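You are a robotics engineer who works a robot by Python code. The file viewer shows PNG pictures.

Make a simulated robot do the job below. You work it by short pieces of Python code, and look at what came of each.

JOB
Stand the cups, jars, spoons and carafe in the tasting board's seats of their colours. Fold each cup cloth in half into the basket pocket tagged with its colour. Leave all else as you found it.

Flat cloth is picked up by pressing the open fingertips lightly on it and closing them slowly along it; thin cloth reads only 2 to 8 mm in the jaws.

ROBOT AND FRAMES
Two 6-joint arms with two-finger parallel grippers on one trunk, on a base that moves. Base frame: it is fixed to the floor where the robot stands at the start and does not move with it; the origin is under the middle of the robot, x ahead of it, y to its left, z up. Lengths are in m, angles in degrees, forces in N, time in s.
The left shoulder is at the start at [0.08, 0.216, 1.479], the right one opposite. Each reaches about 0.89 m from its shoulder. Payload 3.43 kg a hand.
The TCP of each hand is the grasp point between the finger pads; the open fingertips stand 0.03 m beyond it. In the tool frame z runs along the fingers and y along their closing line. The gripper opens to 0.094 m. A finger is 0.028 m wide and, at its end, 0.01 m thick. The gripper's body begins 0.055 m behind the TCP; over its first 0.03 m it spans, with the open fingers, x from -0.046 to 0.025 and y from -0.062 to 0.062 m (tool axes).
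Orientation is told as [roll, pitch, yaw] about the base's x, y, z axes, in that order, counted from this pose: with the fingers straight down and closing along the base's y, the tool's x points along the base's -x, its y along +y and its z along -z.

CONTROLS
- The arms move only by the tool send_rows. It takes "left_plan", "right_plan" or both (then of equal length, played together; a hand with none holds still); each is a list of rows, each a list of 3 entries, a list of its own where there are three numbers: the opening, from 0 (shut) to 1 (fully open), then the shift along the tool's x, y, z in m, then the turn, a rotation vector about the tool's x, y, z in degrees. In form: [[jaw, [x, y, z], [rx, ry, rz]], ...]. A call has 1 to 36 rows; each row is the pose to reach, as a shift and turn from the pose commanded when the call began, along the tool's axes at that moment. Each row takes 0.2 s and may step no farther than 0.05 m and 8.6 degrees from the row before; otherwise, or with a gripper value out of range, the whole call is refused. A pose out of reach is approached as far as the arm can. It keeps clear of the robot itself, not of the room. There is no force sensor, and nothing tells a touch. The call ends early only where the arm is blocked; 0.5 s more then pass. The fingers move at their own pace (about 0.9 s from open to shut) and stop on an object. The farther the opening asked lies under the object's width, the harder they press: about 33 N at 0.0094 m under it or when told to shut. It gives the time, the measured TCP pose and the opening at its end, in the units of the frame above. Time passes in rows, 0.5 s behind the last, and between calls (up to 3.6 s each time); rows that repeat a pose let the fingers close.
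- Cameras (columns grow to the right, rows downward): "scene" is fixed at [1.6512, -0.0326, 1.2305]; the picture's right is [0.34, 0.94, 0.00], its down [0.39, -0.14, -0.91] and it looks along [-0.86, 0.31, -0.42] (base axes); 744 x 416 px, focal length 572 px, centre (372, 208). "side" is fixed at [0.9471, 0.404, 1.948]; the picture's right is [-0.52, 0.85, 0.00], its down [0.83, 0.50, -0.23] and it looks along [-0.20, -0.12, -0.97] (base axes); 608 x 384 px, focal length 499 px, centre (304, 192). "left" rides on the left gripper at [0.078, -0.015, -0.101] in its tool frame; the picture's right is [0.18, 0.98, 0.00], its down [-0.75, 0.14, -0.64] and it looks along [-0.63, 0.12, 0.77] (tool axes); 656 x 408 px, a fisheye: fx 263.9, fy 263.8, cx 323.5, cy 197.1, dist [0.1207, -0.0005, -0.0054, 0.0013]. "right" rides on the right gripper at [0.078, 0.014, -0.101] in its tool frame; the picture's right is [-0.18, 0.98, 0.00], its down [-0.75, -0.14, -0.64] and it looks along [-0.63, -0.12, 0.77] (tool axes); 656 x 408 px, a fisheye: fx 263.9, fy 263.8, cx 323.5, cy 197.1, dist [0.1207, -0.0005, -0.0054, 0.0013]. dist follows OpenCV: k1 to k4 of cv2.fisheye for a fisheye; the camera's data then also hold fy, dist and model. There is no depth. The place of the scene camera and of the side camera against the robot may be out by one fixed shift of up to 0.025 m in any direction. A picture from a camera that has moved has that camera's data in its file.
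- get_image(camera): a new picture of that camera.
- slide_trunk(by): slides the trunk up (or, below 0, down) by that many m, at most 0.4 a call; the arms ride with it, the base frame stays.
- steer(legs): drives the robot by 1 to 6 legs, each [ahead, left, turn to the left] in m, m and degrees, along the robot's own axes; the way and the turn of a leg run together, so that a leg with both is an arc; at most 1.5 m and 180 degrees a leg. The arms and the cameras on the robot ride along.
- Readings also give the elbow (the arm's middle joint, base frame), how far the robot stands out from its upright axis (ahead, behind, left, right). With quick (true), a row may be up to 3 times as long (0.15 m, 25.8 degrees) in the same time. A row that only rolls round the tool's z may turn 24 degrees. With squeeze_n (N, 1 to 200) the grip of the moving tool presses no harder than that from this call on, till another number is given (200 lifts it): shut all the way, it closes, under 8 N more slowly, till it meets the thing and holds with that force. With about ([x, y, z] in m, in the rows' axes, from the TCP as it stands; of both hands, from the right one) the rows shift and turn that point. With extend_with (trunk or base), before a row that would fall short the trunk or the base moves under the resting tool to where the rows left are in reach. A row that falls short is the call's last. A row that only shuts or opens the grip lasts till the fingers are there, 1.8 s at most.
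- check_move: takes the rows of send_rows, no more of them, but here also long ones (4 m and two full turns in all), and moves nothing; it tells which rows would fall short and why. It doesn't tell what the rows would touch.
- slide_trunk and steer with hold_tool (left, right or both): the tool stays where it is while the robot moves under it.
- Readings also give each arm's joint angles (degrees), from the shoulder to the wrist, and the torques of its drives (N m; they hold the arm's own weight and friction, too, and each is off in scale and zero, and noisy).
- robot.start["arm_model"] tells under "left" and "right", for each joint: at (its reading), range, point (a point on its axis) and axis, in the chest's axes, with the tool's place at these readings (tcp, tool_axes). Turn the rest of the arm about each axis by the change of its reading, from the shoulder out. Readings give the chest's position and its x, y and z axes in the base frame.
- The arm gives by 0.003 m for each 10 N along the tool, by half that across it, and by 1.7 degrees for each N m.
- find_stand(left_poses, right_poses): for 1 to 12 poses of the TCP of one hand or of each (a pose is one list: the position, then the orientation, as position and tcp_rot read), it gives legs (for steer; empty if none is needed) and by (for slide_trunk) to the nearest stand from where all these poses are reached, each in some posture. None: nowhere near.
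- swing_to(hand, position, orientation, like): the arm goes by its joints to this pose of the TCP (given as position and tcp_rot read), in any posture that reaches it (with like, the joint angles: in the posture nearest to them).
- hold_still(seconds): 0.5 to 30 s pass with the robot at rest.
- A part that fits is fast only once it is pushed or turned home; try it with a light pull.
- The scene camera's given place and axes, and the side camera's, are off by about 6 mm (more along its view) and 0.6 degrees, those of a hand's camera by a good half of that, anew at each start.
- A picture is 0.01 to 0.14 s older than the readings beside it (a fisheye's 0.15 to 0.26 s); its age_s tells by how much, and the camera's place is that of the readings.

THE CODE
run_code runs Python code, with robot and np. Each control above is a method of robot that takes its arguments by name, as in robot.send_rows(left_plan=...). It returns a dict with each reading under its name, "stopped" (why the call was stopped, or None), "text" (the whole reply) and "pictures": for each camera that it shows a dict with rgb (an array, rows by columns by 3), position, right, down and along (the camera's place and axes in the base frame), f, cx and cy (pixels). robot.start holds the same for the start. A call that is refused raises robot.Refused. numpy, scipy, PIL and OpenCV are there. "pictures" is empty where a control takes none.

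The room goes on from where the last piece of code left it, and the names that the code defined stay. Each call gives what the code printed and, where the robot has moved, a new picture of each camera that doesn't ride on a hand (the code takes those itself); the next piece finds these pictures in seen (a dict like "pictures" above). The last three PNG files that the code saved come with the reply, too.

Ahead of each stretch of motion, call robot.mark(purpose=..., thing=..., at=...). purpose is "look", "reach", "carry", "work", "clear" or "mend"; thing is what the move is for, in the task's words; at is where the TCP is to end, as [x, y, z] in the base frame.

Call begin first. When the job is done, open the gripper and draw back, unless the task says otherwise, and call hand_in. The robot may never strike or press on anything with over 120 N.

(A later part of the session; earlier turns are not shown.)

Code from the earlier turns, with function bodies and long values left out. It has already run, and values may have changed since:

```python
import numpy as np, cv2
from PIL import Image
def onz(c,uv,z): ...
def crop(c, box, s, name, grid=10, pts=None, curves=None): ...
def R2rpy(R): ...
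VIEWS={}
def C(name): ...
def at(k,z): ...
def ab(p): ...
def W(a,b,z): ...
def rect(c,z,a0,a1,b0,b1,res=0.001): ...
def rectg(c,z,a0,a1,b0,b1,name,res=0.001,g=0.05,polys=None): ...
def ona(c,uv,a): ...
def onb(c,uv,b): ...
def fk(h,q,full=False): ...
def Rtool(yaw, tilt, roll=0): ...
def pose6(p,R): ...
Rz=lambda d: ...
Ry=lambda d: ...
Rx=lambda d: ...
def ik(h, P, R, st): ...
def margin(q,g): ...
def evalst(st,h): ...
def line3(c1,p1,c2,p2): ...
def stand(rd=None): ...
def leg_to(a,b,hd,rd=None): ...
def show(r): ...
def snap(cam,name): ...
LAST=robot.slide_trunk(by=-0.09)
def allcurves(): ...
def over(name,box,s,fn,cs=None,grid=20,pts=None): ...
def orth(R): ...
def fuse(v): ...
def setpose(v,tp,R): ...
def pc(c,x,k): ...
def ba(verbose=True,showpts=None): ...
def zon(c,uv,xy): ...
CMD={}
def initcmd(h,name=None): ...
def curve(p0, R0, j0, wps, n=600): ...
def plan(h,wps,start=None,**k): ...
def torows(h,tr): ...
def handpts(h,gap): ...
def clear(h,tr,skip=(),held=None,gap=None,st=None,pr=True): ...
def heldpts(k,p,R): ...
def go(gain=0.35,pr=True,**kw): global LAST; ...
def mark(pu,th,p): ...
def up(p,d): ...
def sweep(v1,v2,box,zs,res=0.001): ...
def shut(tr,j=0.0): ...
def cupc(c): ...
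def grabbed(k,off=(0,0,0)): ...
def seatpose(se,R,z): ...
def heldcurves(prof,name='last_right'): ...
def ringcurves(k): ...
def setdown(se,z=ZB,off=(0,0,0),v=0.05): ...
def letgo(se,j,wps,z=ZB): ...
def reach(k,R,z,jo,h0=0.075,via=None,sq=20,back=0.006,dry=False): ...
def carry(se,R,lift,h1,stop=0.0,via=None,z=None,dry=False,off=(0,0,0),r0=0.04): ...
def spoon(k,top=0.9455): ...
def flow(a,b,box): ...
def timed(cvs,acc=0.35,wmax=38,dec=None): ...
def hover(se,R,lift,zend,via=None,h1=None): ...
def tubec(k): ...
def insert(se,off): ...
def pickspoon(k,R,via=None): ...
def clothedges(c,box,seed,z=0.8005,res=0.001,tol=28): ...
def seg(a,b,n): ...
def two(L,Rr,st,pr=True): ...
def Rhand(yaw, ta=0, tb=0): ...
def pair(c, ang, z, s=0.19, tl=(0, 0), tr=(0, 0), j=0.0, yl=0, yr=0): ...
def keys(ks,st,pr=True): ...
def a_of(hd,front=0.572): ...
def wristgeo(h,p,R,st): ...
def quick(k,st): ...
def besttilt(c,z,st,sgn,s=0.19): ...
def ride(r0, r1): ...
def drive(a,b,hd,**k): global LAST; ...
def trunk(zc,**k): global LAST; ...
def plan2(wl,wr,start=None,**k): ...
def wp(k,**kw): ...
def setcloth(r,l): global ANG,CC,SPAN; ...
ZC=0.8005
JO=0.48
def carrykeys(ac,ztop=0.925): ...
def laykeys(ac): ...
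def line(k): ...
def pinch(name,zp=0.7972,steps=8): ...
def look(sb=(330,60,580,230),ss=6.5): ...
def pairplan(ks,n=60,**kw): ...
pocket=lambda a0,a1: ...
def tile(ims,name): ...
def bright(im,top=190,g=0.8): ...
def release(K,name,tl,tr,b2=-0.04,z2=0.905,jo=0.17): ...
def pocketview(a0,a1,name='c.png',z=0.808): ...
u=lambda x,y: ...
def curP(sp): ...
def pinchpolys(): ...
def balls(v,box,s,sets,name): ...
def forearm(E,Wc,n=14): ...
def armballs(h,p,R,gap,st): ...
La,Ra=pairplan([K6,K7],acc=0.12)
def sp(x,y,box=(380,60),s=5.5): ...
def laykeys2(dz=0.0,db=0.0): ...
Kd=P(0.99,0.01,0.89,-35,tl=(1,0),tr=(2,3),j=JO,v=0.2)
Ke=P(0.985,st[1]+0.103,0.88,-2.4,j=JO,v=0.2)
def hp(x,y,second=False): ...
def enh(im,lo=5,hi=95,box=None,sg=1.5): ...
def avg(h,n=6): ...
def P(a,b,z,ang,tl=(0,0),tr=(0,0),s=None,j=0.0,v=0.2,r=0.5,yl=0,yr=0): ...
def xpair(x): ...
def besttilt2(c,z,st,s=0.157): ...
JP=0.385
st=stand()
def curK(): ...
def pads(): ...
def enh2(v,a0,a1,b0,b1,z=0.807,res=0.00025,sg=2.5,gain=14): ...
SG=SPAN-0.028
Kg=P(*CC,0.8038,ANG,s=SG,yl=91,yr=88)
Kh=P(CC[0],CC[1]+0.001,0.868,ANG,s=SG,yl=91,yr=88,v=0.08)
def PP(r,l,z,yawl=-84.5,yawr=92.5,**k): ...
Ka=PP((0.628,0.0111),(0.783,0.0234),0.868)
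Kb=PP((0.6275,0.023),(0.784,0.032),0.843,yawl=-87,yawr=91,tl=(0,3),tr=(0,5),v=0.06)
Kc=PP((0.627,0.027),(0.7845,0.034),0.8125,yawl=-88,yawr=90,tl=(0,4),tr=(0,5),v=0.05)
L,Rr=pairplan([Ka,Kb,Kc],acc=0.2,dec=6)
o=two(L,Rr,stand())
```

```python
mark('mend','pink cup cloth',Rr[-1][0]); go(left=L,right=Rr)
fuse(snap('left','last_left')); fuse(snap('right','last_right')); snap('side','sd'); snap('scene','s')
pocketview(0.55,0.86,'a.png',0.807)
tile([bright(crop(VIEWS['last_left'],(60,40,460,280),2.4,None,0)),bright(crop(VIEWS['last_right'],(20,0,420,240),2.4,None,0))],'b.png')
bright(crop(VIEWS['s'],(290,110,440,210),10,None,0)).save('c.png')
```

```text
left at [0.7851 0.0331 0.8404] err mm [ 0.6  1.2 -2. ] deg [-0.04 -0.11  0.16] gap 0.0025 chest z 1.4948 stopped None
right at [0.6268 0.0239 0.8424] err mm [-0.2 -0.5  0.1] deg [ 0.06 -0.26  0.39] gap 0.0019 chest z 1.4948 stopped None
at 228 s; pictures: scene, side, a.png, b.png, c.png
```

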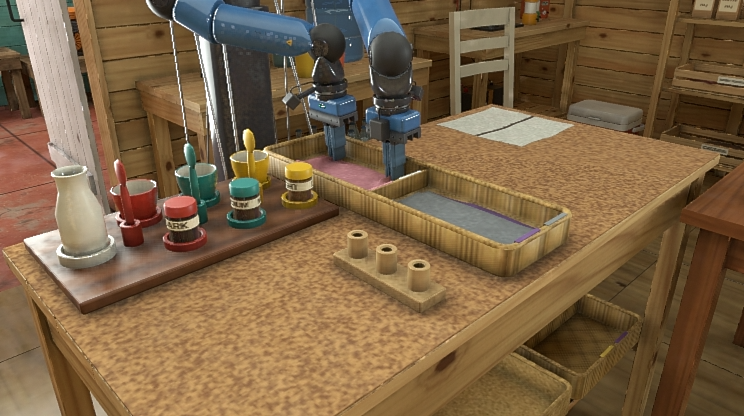

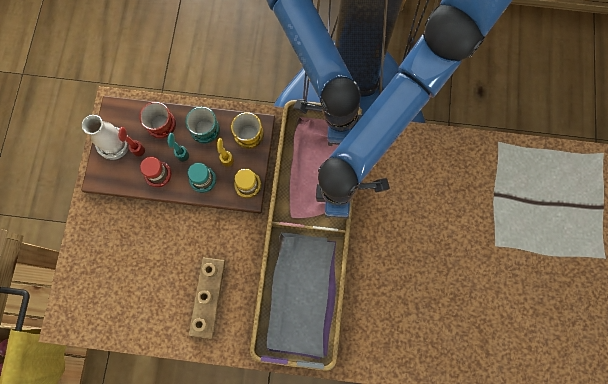

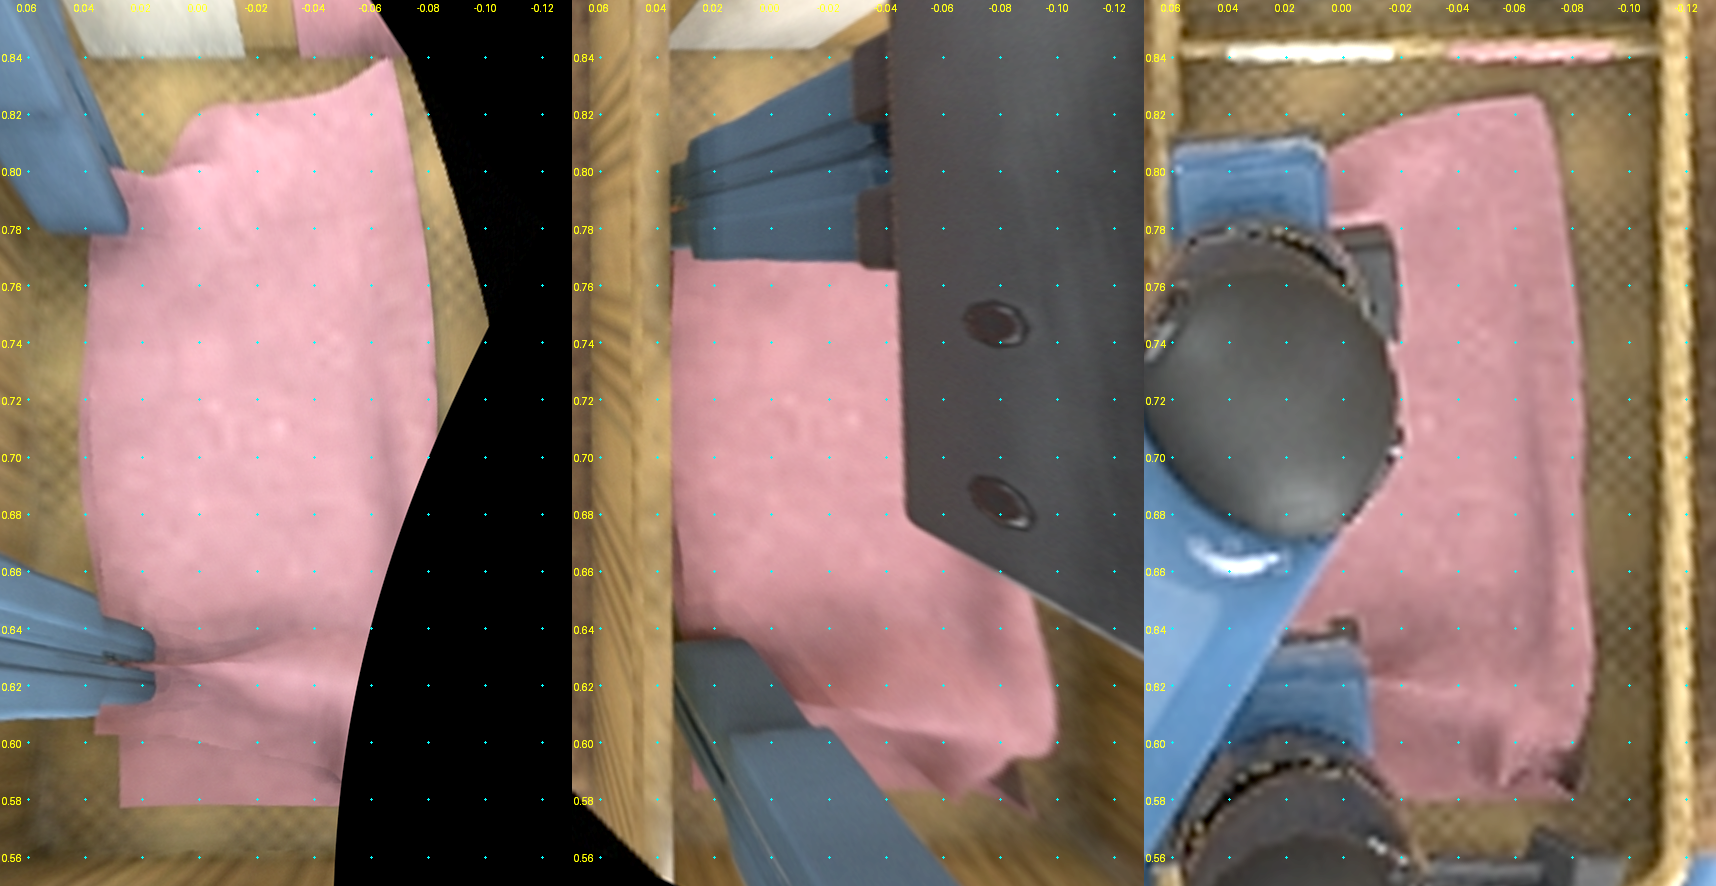

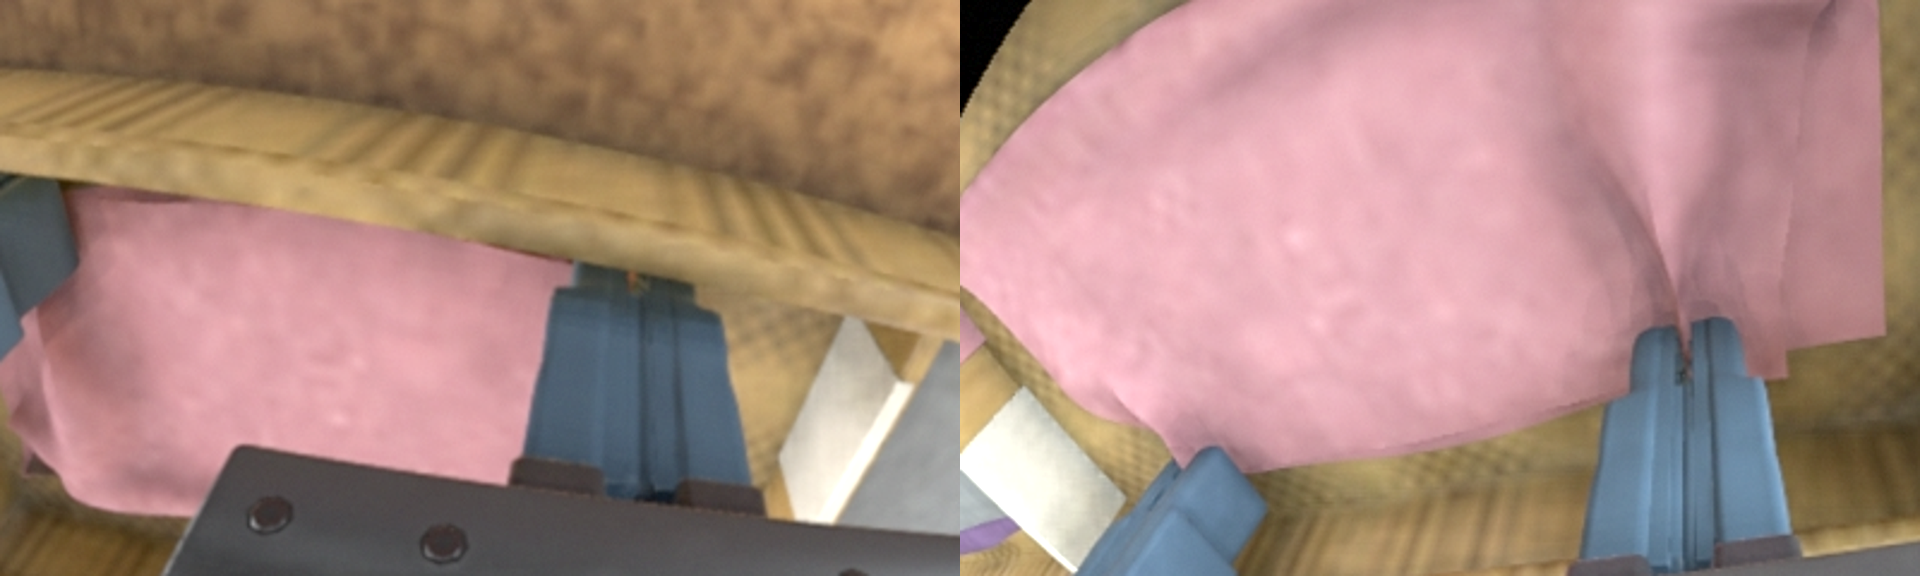

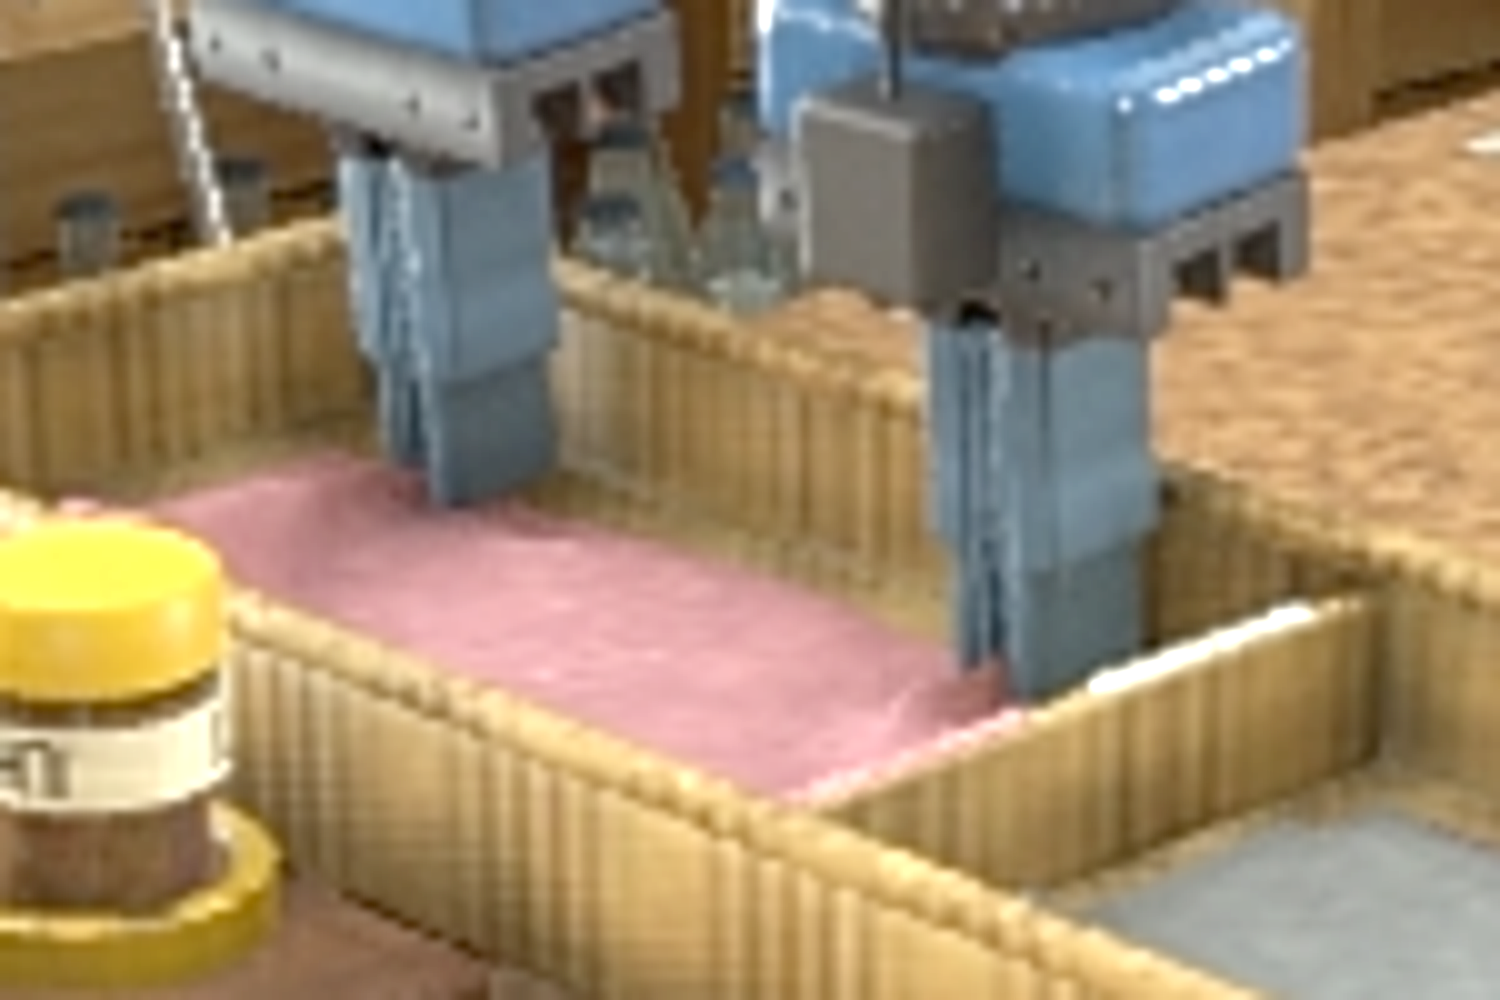

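```python
kw=dict(yawl=-88,yawr=90,tl=(0,3),tr=(0,3)); L=[];Rr=[]
k=xpair(PP((0.627,0.026),(0.7845,0.033),0.8068,**kw)['x']); L.append(k[0]); Rr.append(k[1])
n=8
for i in range(1,n+1):
    f=i/n; k=xpair(PP((0.627-0.014*f,0.026-0.001*f),(0.7845+0.014*f,0.033),0.8068,j=float(JP*f),**kw)['x']); L.append(k[0]); Rr.append(k[1])
Kd=PP((0.613,0.025),(0.7985,0.033),0.8068,j=JP,**kw); Ke=PP((0.613,0.025),(0.7985,0.032),0.85,j=JP,v=0.09,r=0.3,**kw); Kf=PP((0.616,0.024),(0.796,0.036),0.885,j=0.42,v=0.12,yawl=-89,yawr=90,tl=(0,0),tr=(0,0))
La,Ra=pairplan([Kd,Ke,Kf],acc=0.25,dec=7); k=xpair(Kd['x']); L+=[k[0]]+La; Rr+=[k[1]]+Ra
o=two(L,Rr,stand()); assert o['basket'][0]>=0.004 and o['arms'][0]>0.015
mark('clear','pink cup cloth',Rr[-1][0]); go(left=L,right=Rr)
fuse(snap('left','last_left')); fuse(snap('right','last_right')); snap('side','sd'); snap('scene','s')
pocketview(0.55,0.86,'a.png',0.807)
tile([bright(crop(VIEWS['last_left'],(60,40,460,280),2.4,None,0)),bright(crop(VIEWS['last_right'],(20,0,420,240),2.4,None,0))],'b.png')
bright(crop(VIEWS['s'],(290,110,440,210),10,None,0)).save('c.png')
```

```text
Traceback (most recent call last):
  File "code112", line 6, in <module>
    Kd=PP((0.613,0.025),(0.7985,0.033),0.8068,j=JP,**kw); Ke=PP((0.613,0.025),(0.7985,0.032),0.85,j=JP,v=0.09,r=0.3,**kw); Kf=PP((0.616,0.024),(0.796,0.036),0.885,j=0.42,v=0.12,yawl=-89,yawr=90,tl=(0,0),tr=(0,0))
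                                                             ~~^^^^^^^^^^^^^^^^^^^^^^^^^^^^^^^^^^^^^^^^^^^^^^^^^^^^^^^^^^
TypeError: PP() got multiple values for argument 'r'
at 228 s; pictures: none, as the robot has not moved
```

```python
def PP(pr_,pl_,z,yawl=-84.5,yawr=92.5,**k):
    r=np.array(pr_); l=np.array(pl_); d=l-r; c=(l+r)/2; ang=np.degrees(np.arctan2(-d[0],d[1]))
    return P(c[0],c[1],z,ang,s=np.linalg.norm(d),yl=yawl+90-ang,yr=yawr-90-ang,**k)
Kd=PP((0.613,0.025),(0.7985,0.033),0.8068,j=JP,**kw); Ke=PP((0.613,0.025),(0.7985,0.032),0.85,j=JP,v=0.09,r=0.3,**kw); Kf=PP((0.616,0.024),(0.796,0.036),0.885,j=0.42,v=0.12,yawl=-89,yawr=90,tl=(0,0),tr=(0,0))
La,Ra=pairplan([Kd,Ke,Kf],acc=0.25,dec=7); k=xpair(Kd['x']); assert len(L)==9; L+=[k[0]]+La; Rr+=[k[1]]+Ra
o=two(L,Rr,stand()); assert o['basket'][0]>=0.004 and o['arms'][0]>0.015
mark('clear','pink cup cloth',Rr[-1][0]); go(left=L,right=Rr)
fuse(snap('left','last_left')); fuse(snap('right','last_right')); snap('side','sd'); snap('scene','s')
pocketview(0.55,0.86,'a.png',0.807)
tile([bright(crop(VIEWS['last_left'],(60,40,460,280),2.4,None,0)),bright(crop(VIEWS['last_right'],(20,0,420,240),2.4,None,0))],'b.png')
bright(crop(VIEWS['s'],(290,110,440,210),10,None,0)).save('c.png')
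```

```text
17 rows {'jl': (17.867, 9), 'jr': (20.585, 16), 'arms': (0.023, 0), 'basket': (0.004, 3), 'thing': ((0.089, 0), 'cupY')}
left at [0.7963 0.0356 0.9155] err mm [ 0.3 -0.4  0.5] deg [-0.21 -0.06  0.17] gap 0.0391 chest z 1.4948 stopped None
right at [0.6168 0.0245 0.9142] err mm [ 0.8  0.5 -0.8] deg [-0.04 -0.05 -0.11] gap 0.0394 chest z 1.4948 stopped None
at 232 s; pictures: scene, side, a.png, b.png, c.png
```

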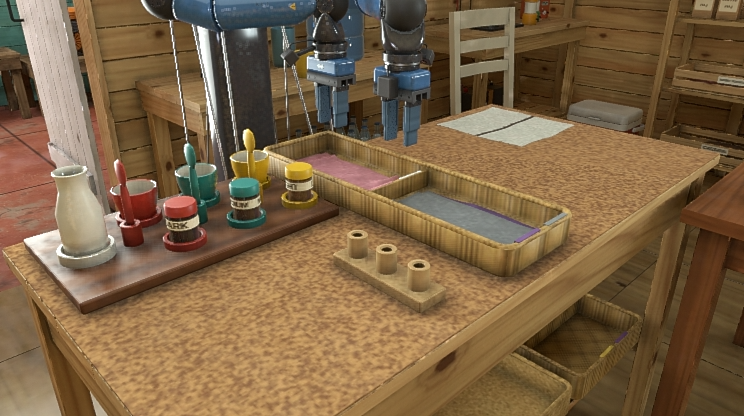

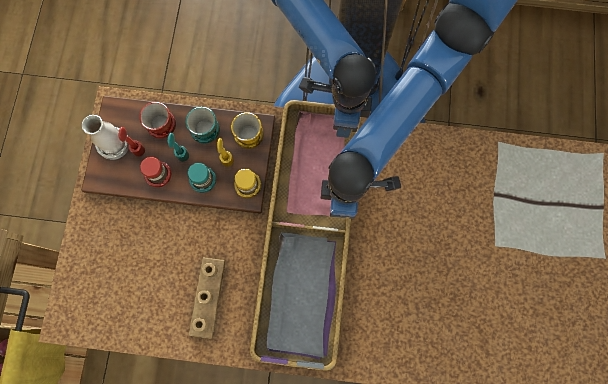

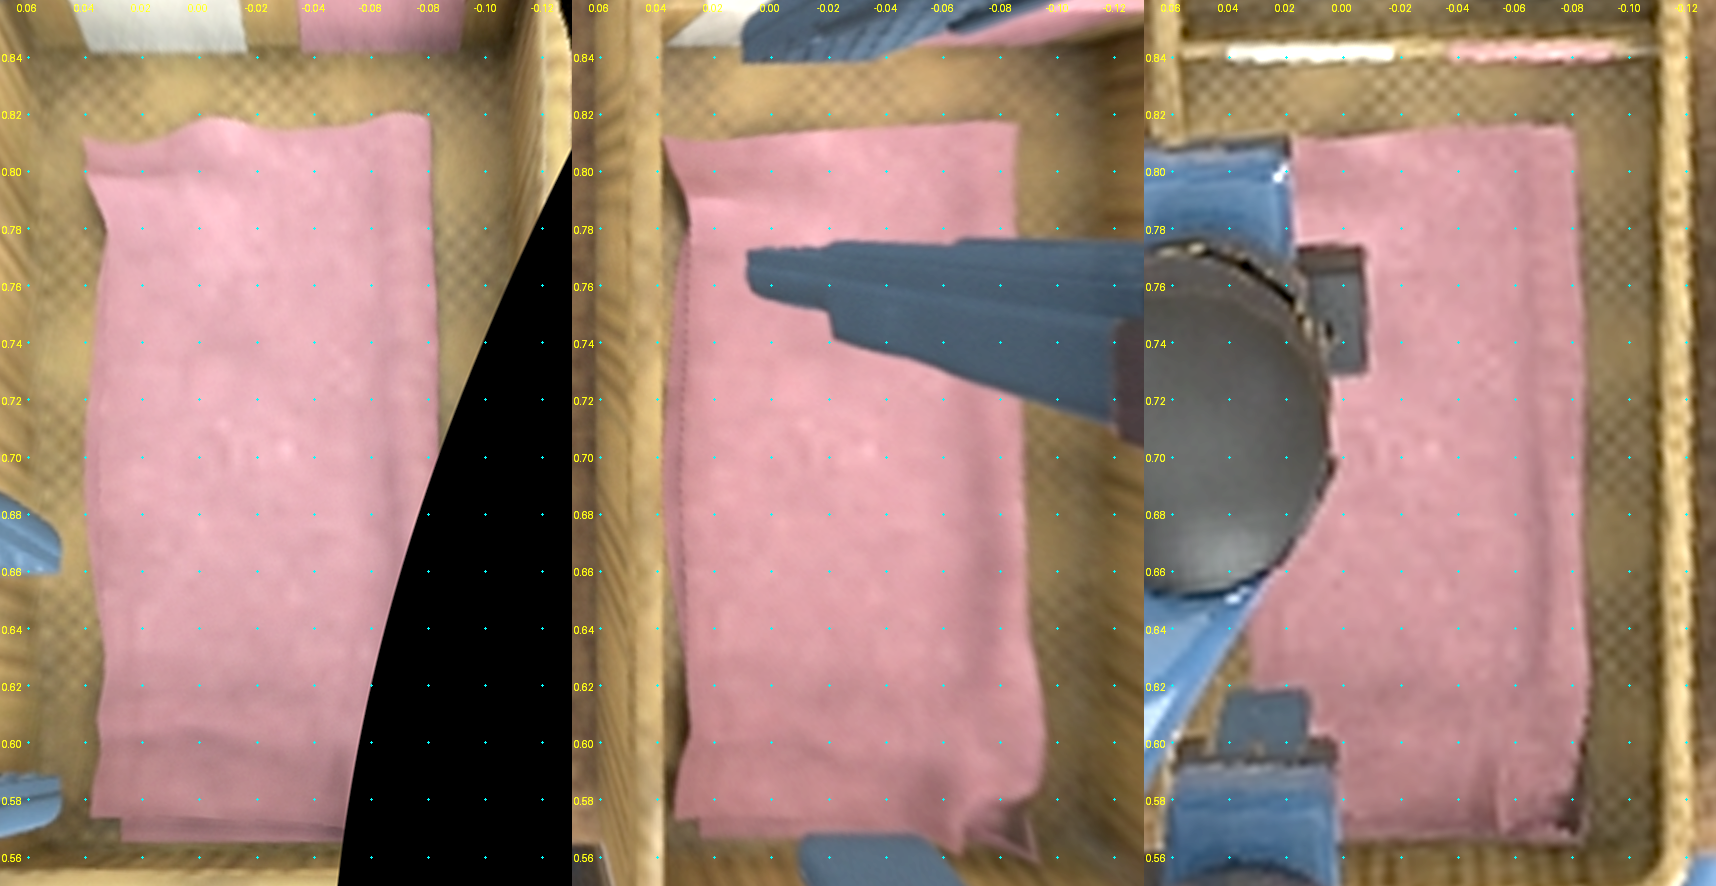

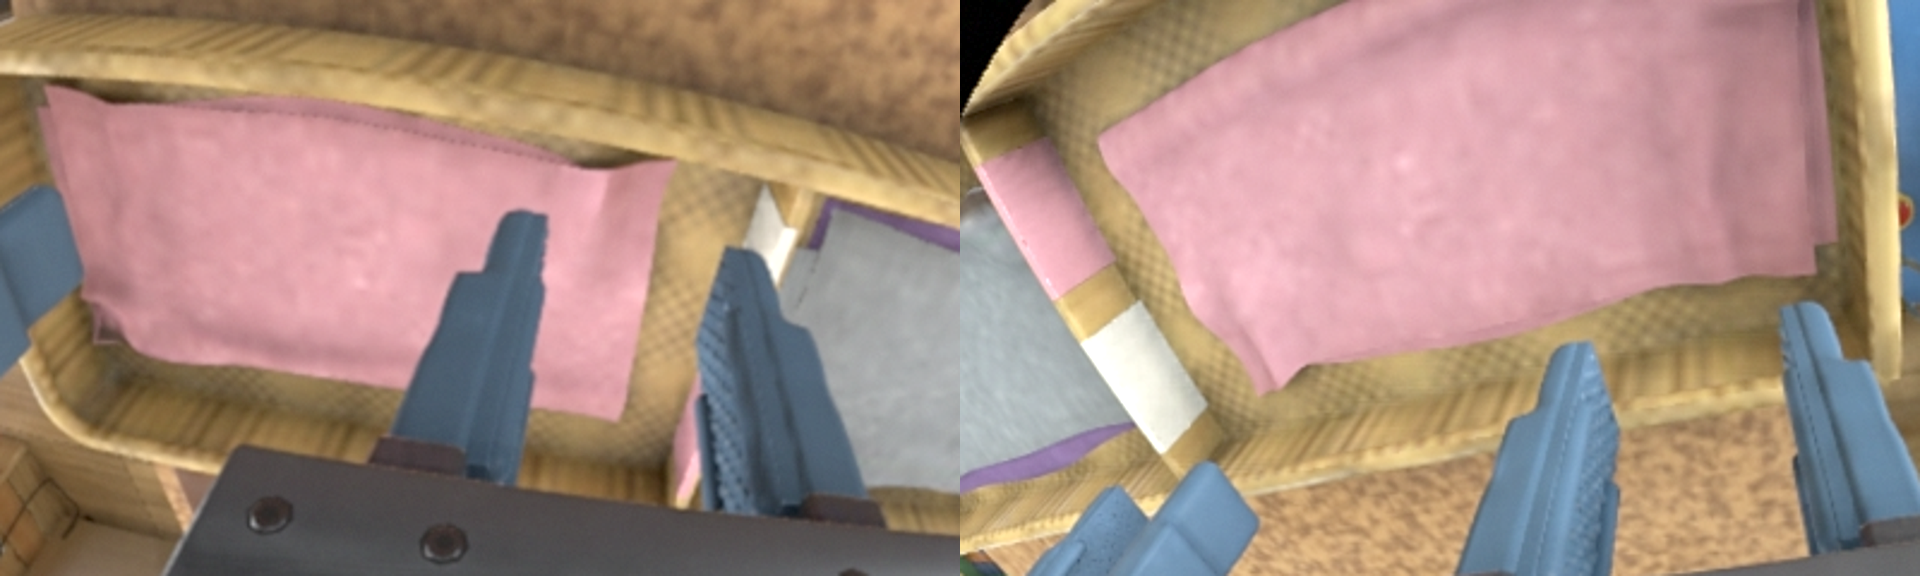

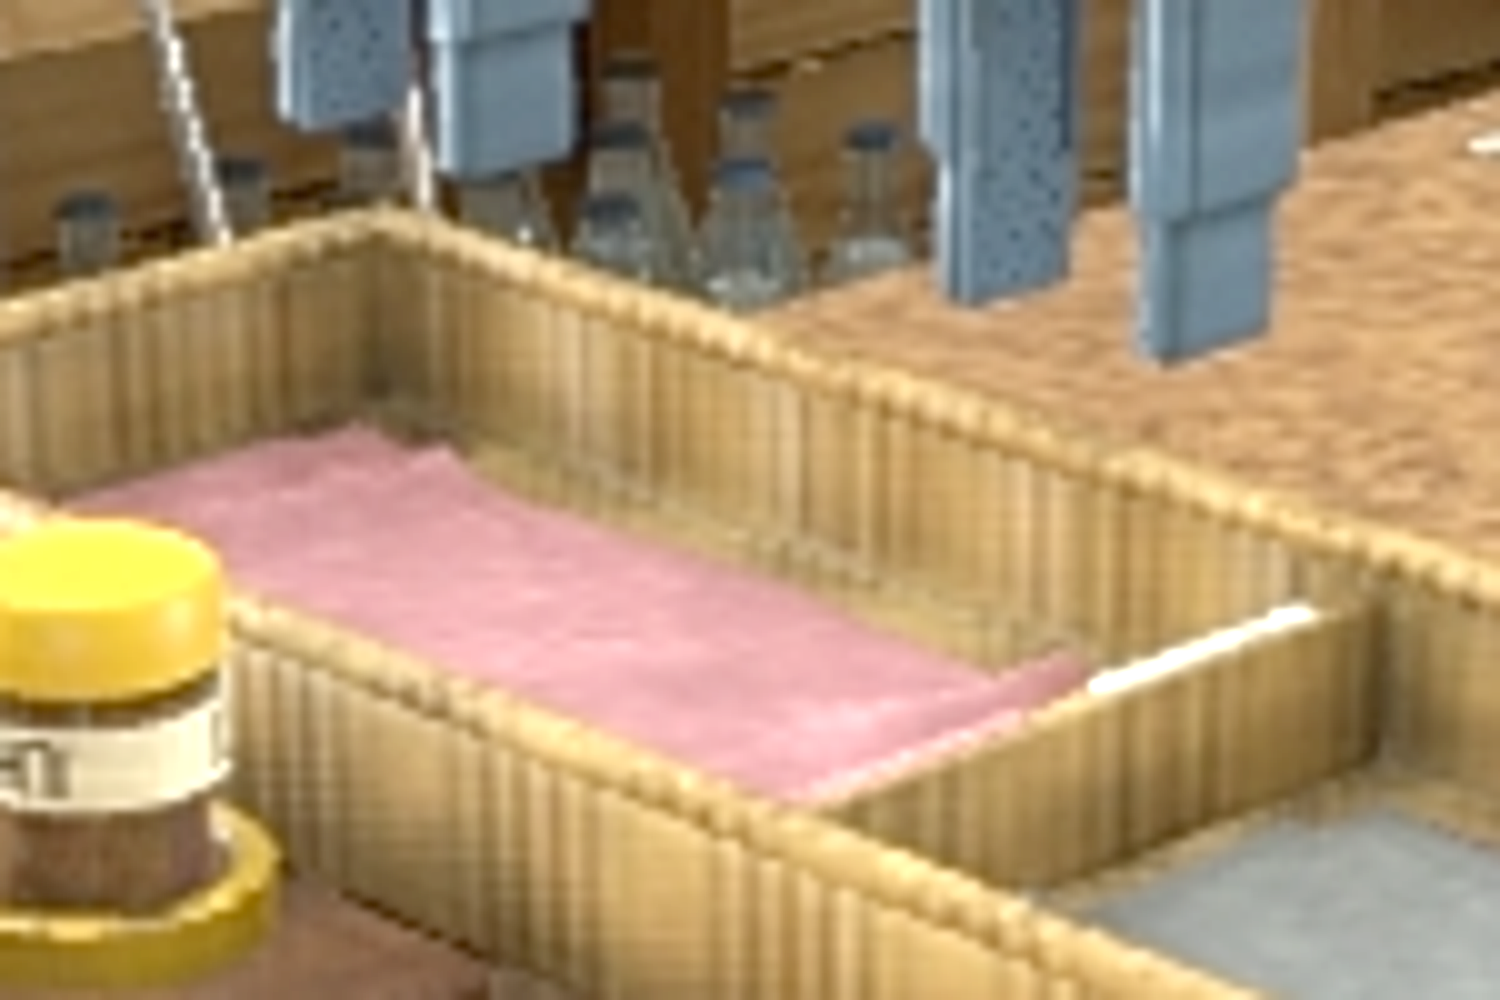

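```python
acc=0
for i in range(4): acc=acc+robot.get_image(camera='side')['pictures']['side']['rgb'].astype(float)
snap('side','sd'); VIEWS['sd']['rgb']=(acc/4).astype(np.uint8)
setcloth((0.705,0.4215),(0.7065,0.6155))
rectg(C('sd'),ZC,0.55,0.87,0.36,0.68,'a.png',0.0004,0.02,pinchpolys())
sp_=(0.314,0.35,0,1.495); sl=(0.314,0.066,0,1.495)
keys([pair(CC,ANG,0.7972,SPAN,j=JO)],sp_)
for b,z in((0.042,0.972),(0.04,0.925),(0,0.887),(-0.061,0.827)):
    bt=besttilt((0.703,b),z,sl,1,SPAN); print(b,z,bt); t=bt[1]; keys([pair((0.703,b),-90,z,SPAN,t[:2],t[2:])],sl)
```

```text
[0.70575 0.5185 ] -0.4429997766439505 0.1940057988824046
1 rows {'jl': (36.327, 0), 'jr': (39.673, 0), 'arms': (0.102, 0), 'basket': (0.264, 0), 'thing': ((0.441, 0), 'cupY')}
0.042 0.972 (np.float64(0.0), [0.0, -0.0, -0.0, 4.0], [10.992, 7.132, 0.031, 0.123])
1 rows {'jl': (10.83, 0), 'jr': (7.531, 0), 'arms': (0.016, 0), 'basket': (0.123, 0), 'thing': ((0.208, 0), 'jarY')}
0.04 0.925 (np.float64(0.0), [0.0, -0.0, -0.0, 2.0], [19.46, 15.055, 0.03, 0.076])
1 rows {'jl': (19.134, 0), 'jr': (14.788, 0), 'arms': (0.027, 0), 'basket': (0.076, 0), 'thing': ((0.185, 0), 'jarY')}
0 0.887 (np.float64(0.0), [0.0, 0.0, 0.0, 0.0], [28.484, 21.119, 0.034, 0.053])
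1 rows {'jl': (26.735, 0), 'jr': (20.778, 0), 'arms': (0.033, 0), 'basket': (0.045, 0), 'thing': ((0.13, 0), 'jarY')}
-0.061 0.827 (np.float64(0.2), [4.0, -1.0, -0.0, 3.0], [6.962, 33.337, 0.059, 0.024])
1 rows {'jl': (6.804, 0), 'jr': (33.629, 0), 'arms': (0.059, 0), 'basket': (0.025, 0), 'thing': ((0.045, 0), 'jarY')}
at 232 s; pictures: a.png
```

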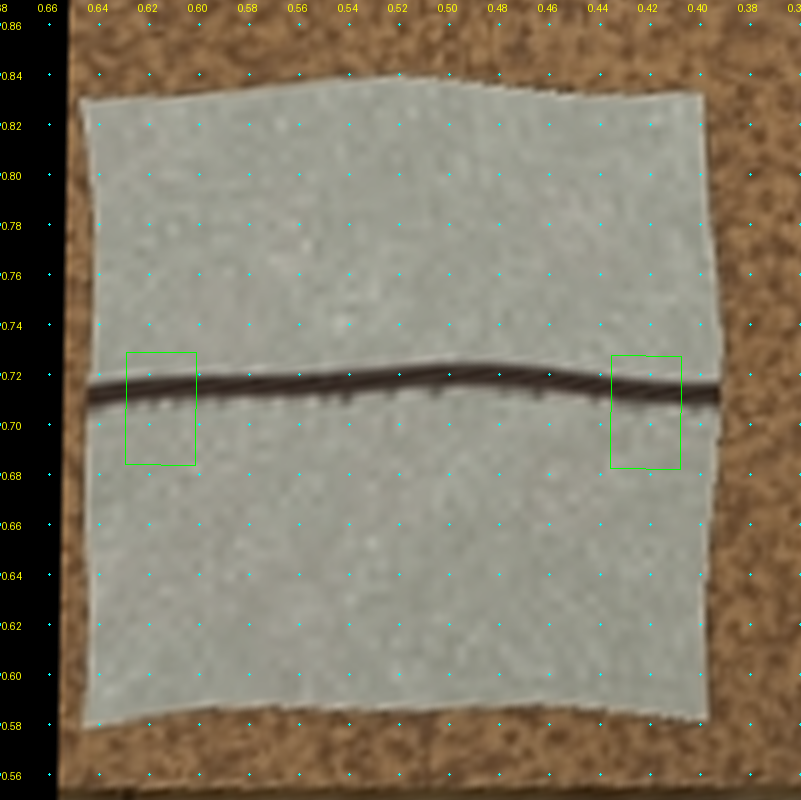

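```python
setcloth((0.7045,0.422),(0.7045,0.614))
k2=pair(CC,ANG,ZC+0.005,SPAN,j=JO); mark('reach','white cup cloth',k2[1][0]); drive(0.314,0.305,0); st=stand()
ka=pair(CC,ANG,ZC+0.04,SPAN,j=JO)
l0=ab(CMD['left'][0]); r0=ab(CMD['right'][0])
L,Rr=plan2([dict(p=W(0.76,0.47,0.905),R=ka[0][1],j=JO,v=0.24,r=0.08),wp(ka[0],v=0.24,r=0.03),wp(k2[0],v=0.09)],[dict(p=W(0.65,0.33,0.905),R=ka[1][1],j=JO,v=0.24,r=0.05),wp(ka[1],v=0.24,r=0.03),wp(k2[1],v=0.09)],dec=7)
o=two(L,Rr,st)
cm=robot.check_move(left_plan=torows('left',L),right_plan=torows('right',Rr)); print(cm['text']); assert 'every row' in cm['text'] and o['arms'][0]>0.018
go(left=L,right=Rr,gain=0.6); print(LAST['left_joint torques'],LAST['right_joint torques'])
tile([bright(rectg(C(v),ZC,0.55,0.87,0.36,0.68,None,0.0006,0.02,pinchpolys())) for v in('last_left','last_right')],'a.png')
```

```text
[0.7045 0.518 ] -0.0 0.192
leg [-0.003  0.241  0.034] t 2.5 stand [ 0.312   0.3088 -0.0084  1.4946] None
13 rows {'jl': (22.969, 4), 'jr': (20.493, 0), 'arms': (0.027, 0), 'basket': (0.186, 0), 'thing': ((0.354, 0), 'cupY')}
every row is in reach
left at [0.7046 0.6144 0.8364] err mm [0.1 0.4 0.9] deg [0.07 0.08 0.26] gap 0.0449 chest z 1.4947 stopped None
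right at [0.7056 0.4191 0.8351] err mm [ 1.1 -2.9 -0.4] deg [ 0.04  0.28 -0.09] gap 0.0455 chest z 1.4947 stopped None
[-0.55, 4.32, -0.22, 6.65, 0.07, -0.06, -0.01] [0.06, 14.77, -0.15, 6.71, 0.42, 0.13, -0.06]
at 237 s; pictures: scene, side, a.png
```

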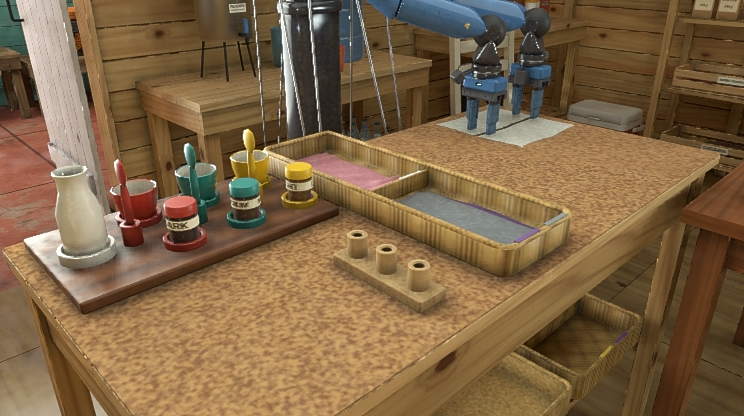

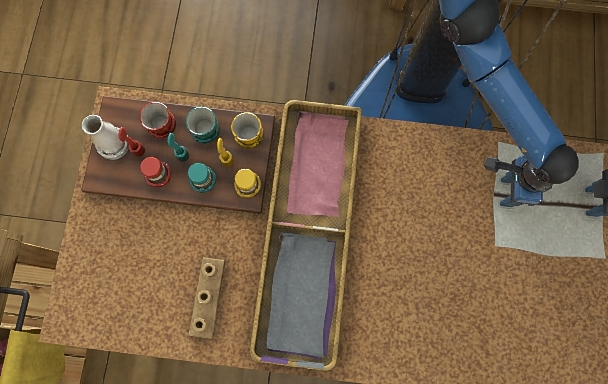

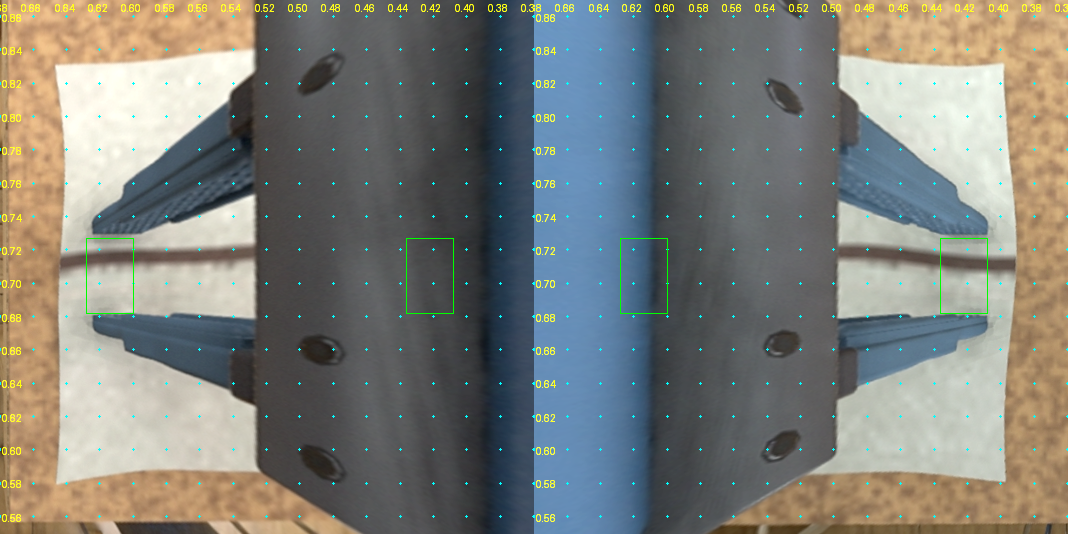

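```python
pinch('white cup cloth')
fuse(snap('left','last_left')); fuse(snap('right','last_right')); snap('side','sd')
tile([rectg(C(v),ZC,0.55,0.87,0.36,0.68,None,0.0006,0.02) for v in('last_left','sd','last_right')],'a.png')
a=crop(VIEWS['last_left'],(260,80,400,200),6,None,0); b=crop(VIEWS['last_right'],(260,80,400,200),6,None,0); tile([a,b],'b.png')
```

```text
left at [0.7038 0.612  0.8314] err mm [-0.7 -2.   4.2] deg [ 0.21 -0.11 -0.15] gap 0.0086 chest z 1.4956 stopped None
right at [0.7042 0.4234 0.8306] err mm [-0.3  1.4  3.4] deg [0.15 0.14 0.31] gap 0.0019 chest z 1.4956 stopped None
[0.06, 3.83, -0.27, 4.67, -0.11, 0.37, -0.08] [0.47, 11.33, -0.03, 3.41, -0.05, 0.57, 0.0]
at 241 s; pictures: scene, side, a.png, b.png
```

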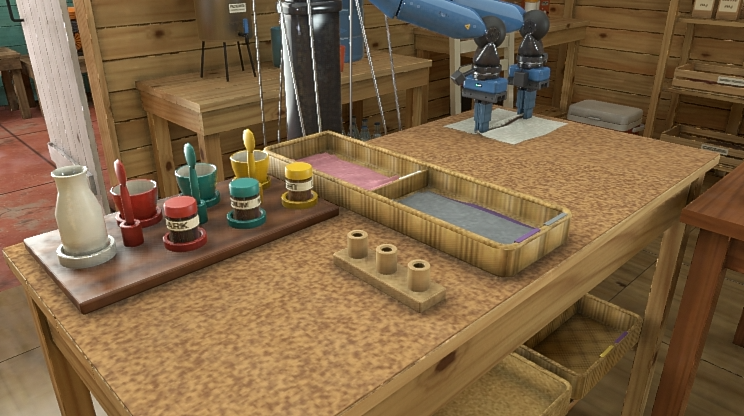

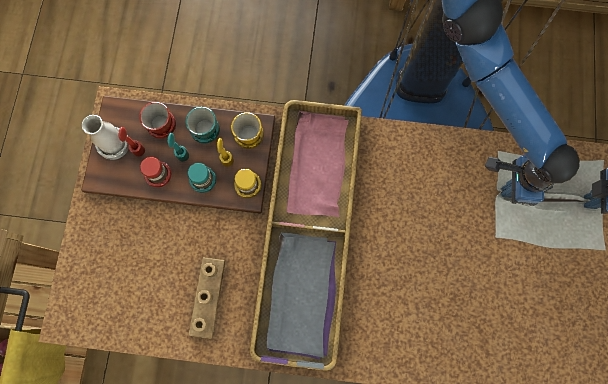

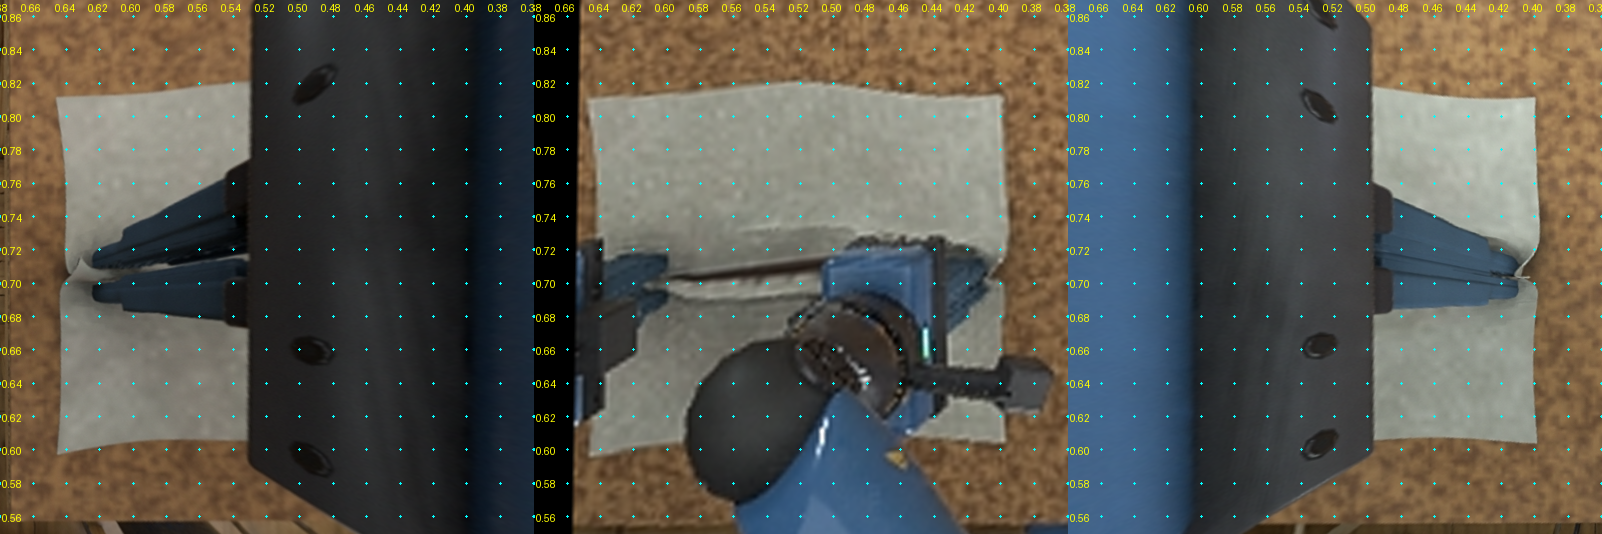

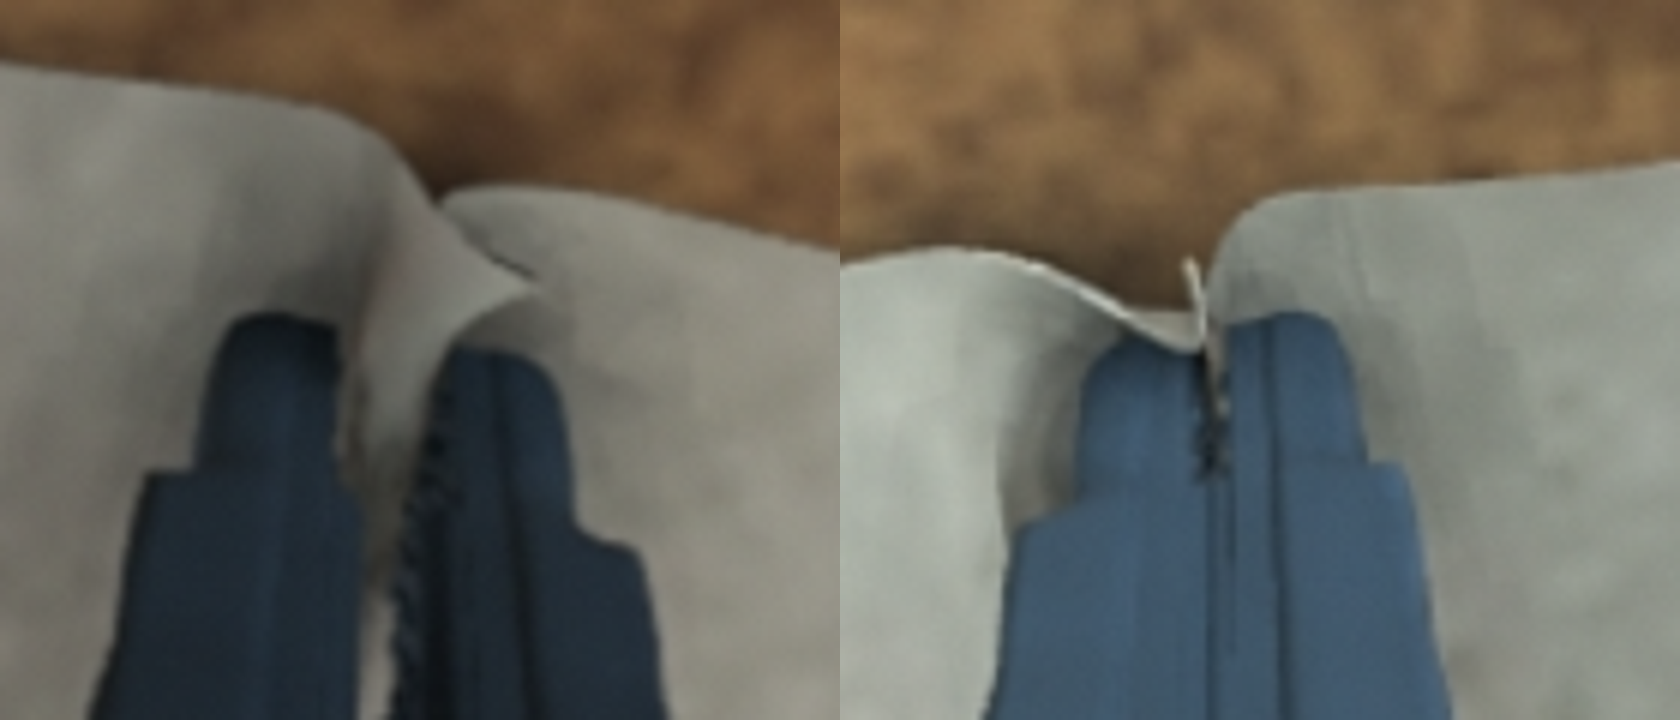

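```python
st=stand(); AN=0.704; sl=(st[0],0.066,0,st[3]); db=st[1]-sl[1]; TL3,TR3=(-1,-1),(2,7)
K0=P(*CC,0.7972,ANG); K1=P(CC[0],CC[1]-0.006,0.905,ANG,v=.12,r=.3)
K2=P(AN,0.42,0.955,-45,tl=(1,0),tr=(1,3)); K3=P(AN,0.042+db,0.970,-90,tl=TL3,tr=TR3)
L,Rr=pairplan([K0,K1,K2,K3],acc=0.25,wmax=36,dec=6); o=two(L,Rr,st)
cm=robot.check_move(left_plan=torows('left',L),right_plan=torows('right',Rr)); print(cm['text'])
assert 'every row' in cm['text'] and o['arms'][0]>=0.02 and min(o['jl'][0],o['jr'][0])>2.5
mark('carry','white cup cloth',Rr[-1][0]); go(left=L,right=Rr); look((340,0,600,200),6)
```

```text
23 rows {'jl': (9.405, 14), 'jr': (11.056, 14), 'arms': (0.024, 22), 'basket': (0.241, 22), 'thing': ((0.377, 14), 'cupY')}
every row is in reach
left at [0.7981 0.2793 1.    ] err mm [-2.4 -3.1  0.1] deg [ 0.19  0.08 -0.19] gap 0.0021 chest z 1.4939 stopped None
right at [0.6072 0.2781 1.0001] err mm [ 0.2 -0.1  0.3] deg [ 0.28 -0.33  0.25] gap 0.0019 chest z 1.4939 stopped None
at 246 s; pictures: scene, side, a.png, b.png, c.png
```

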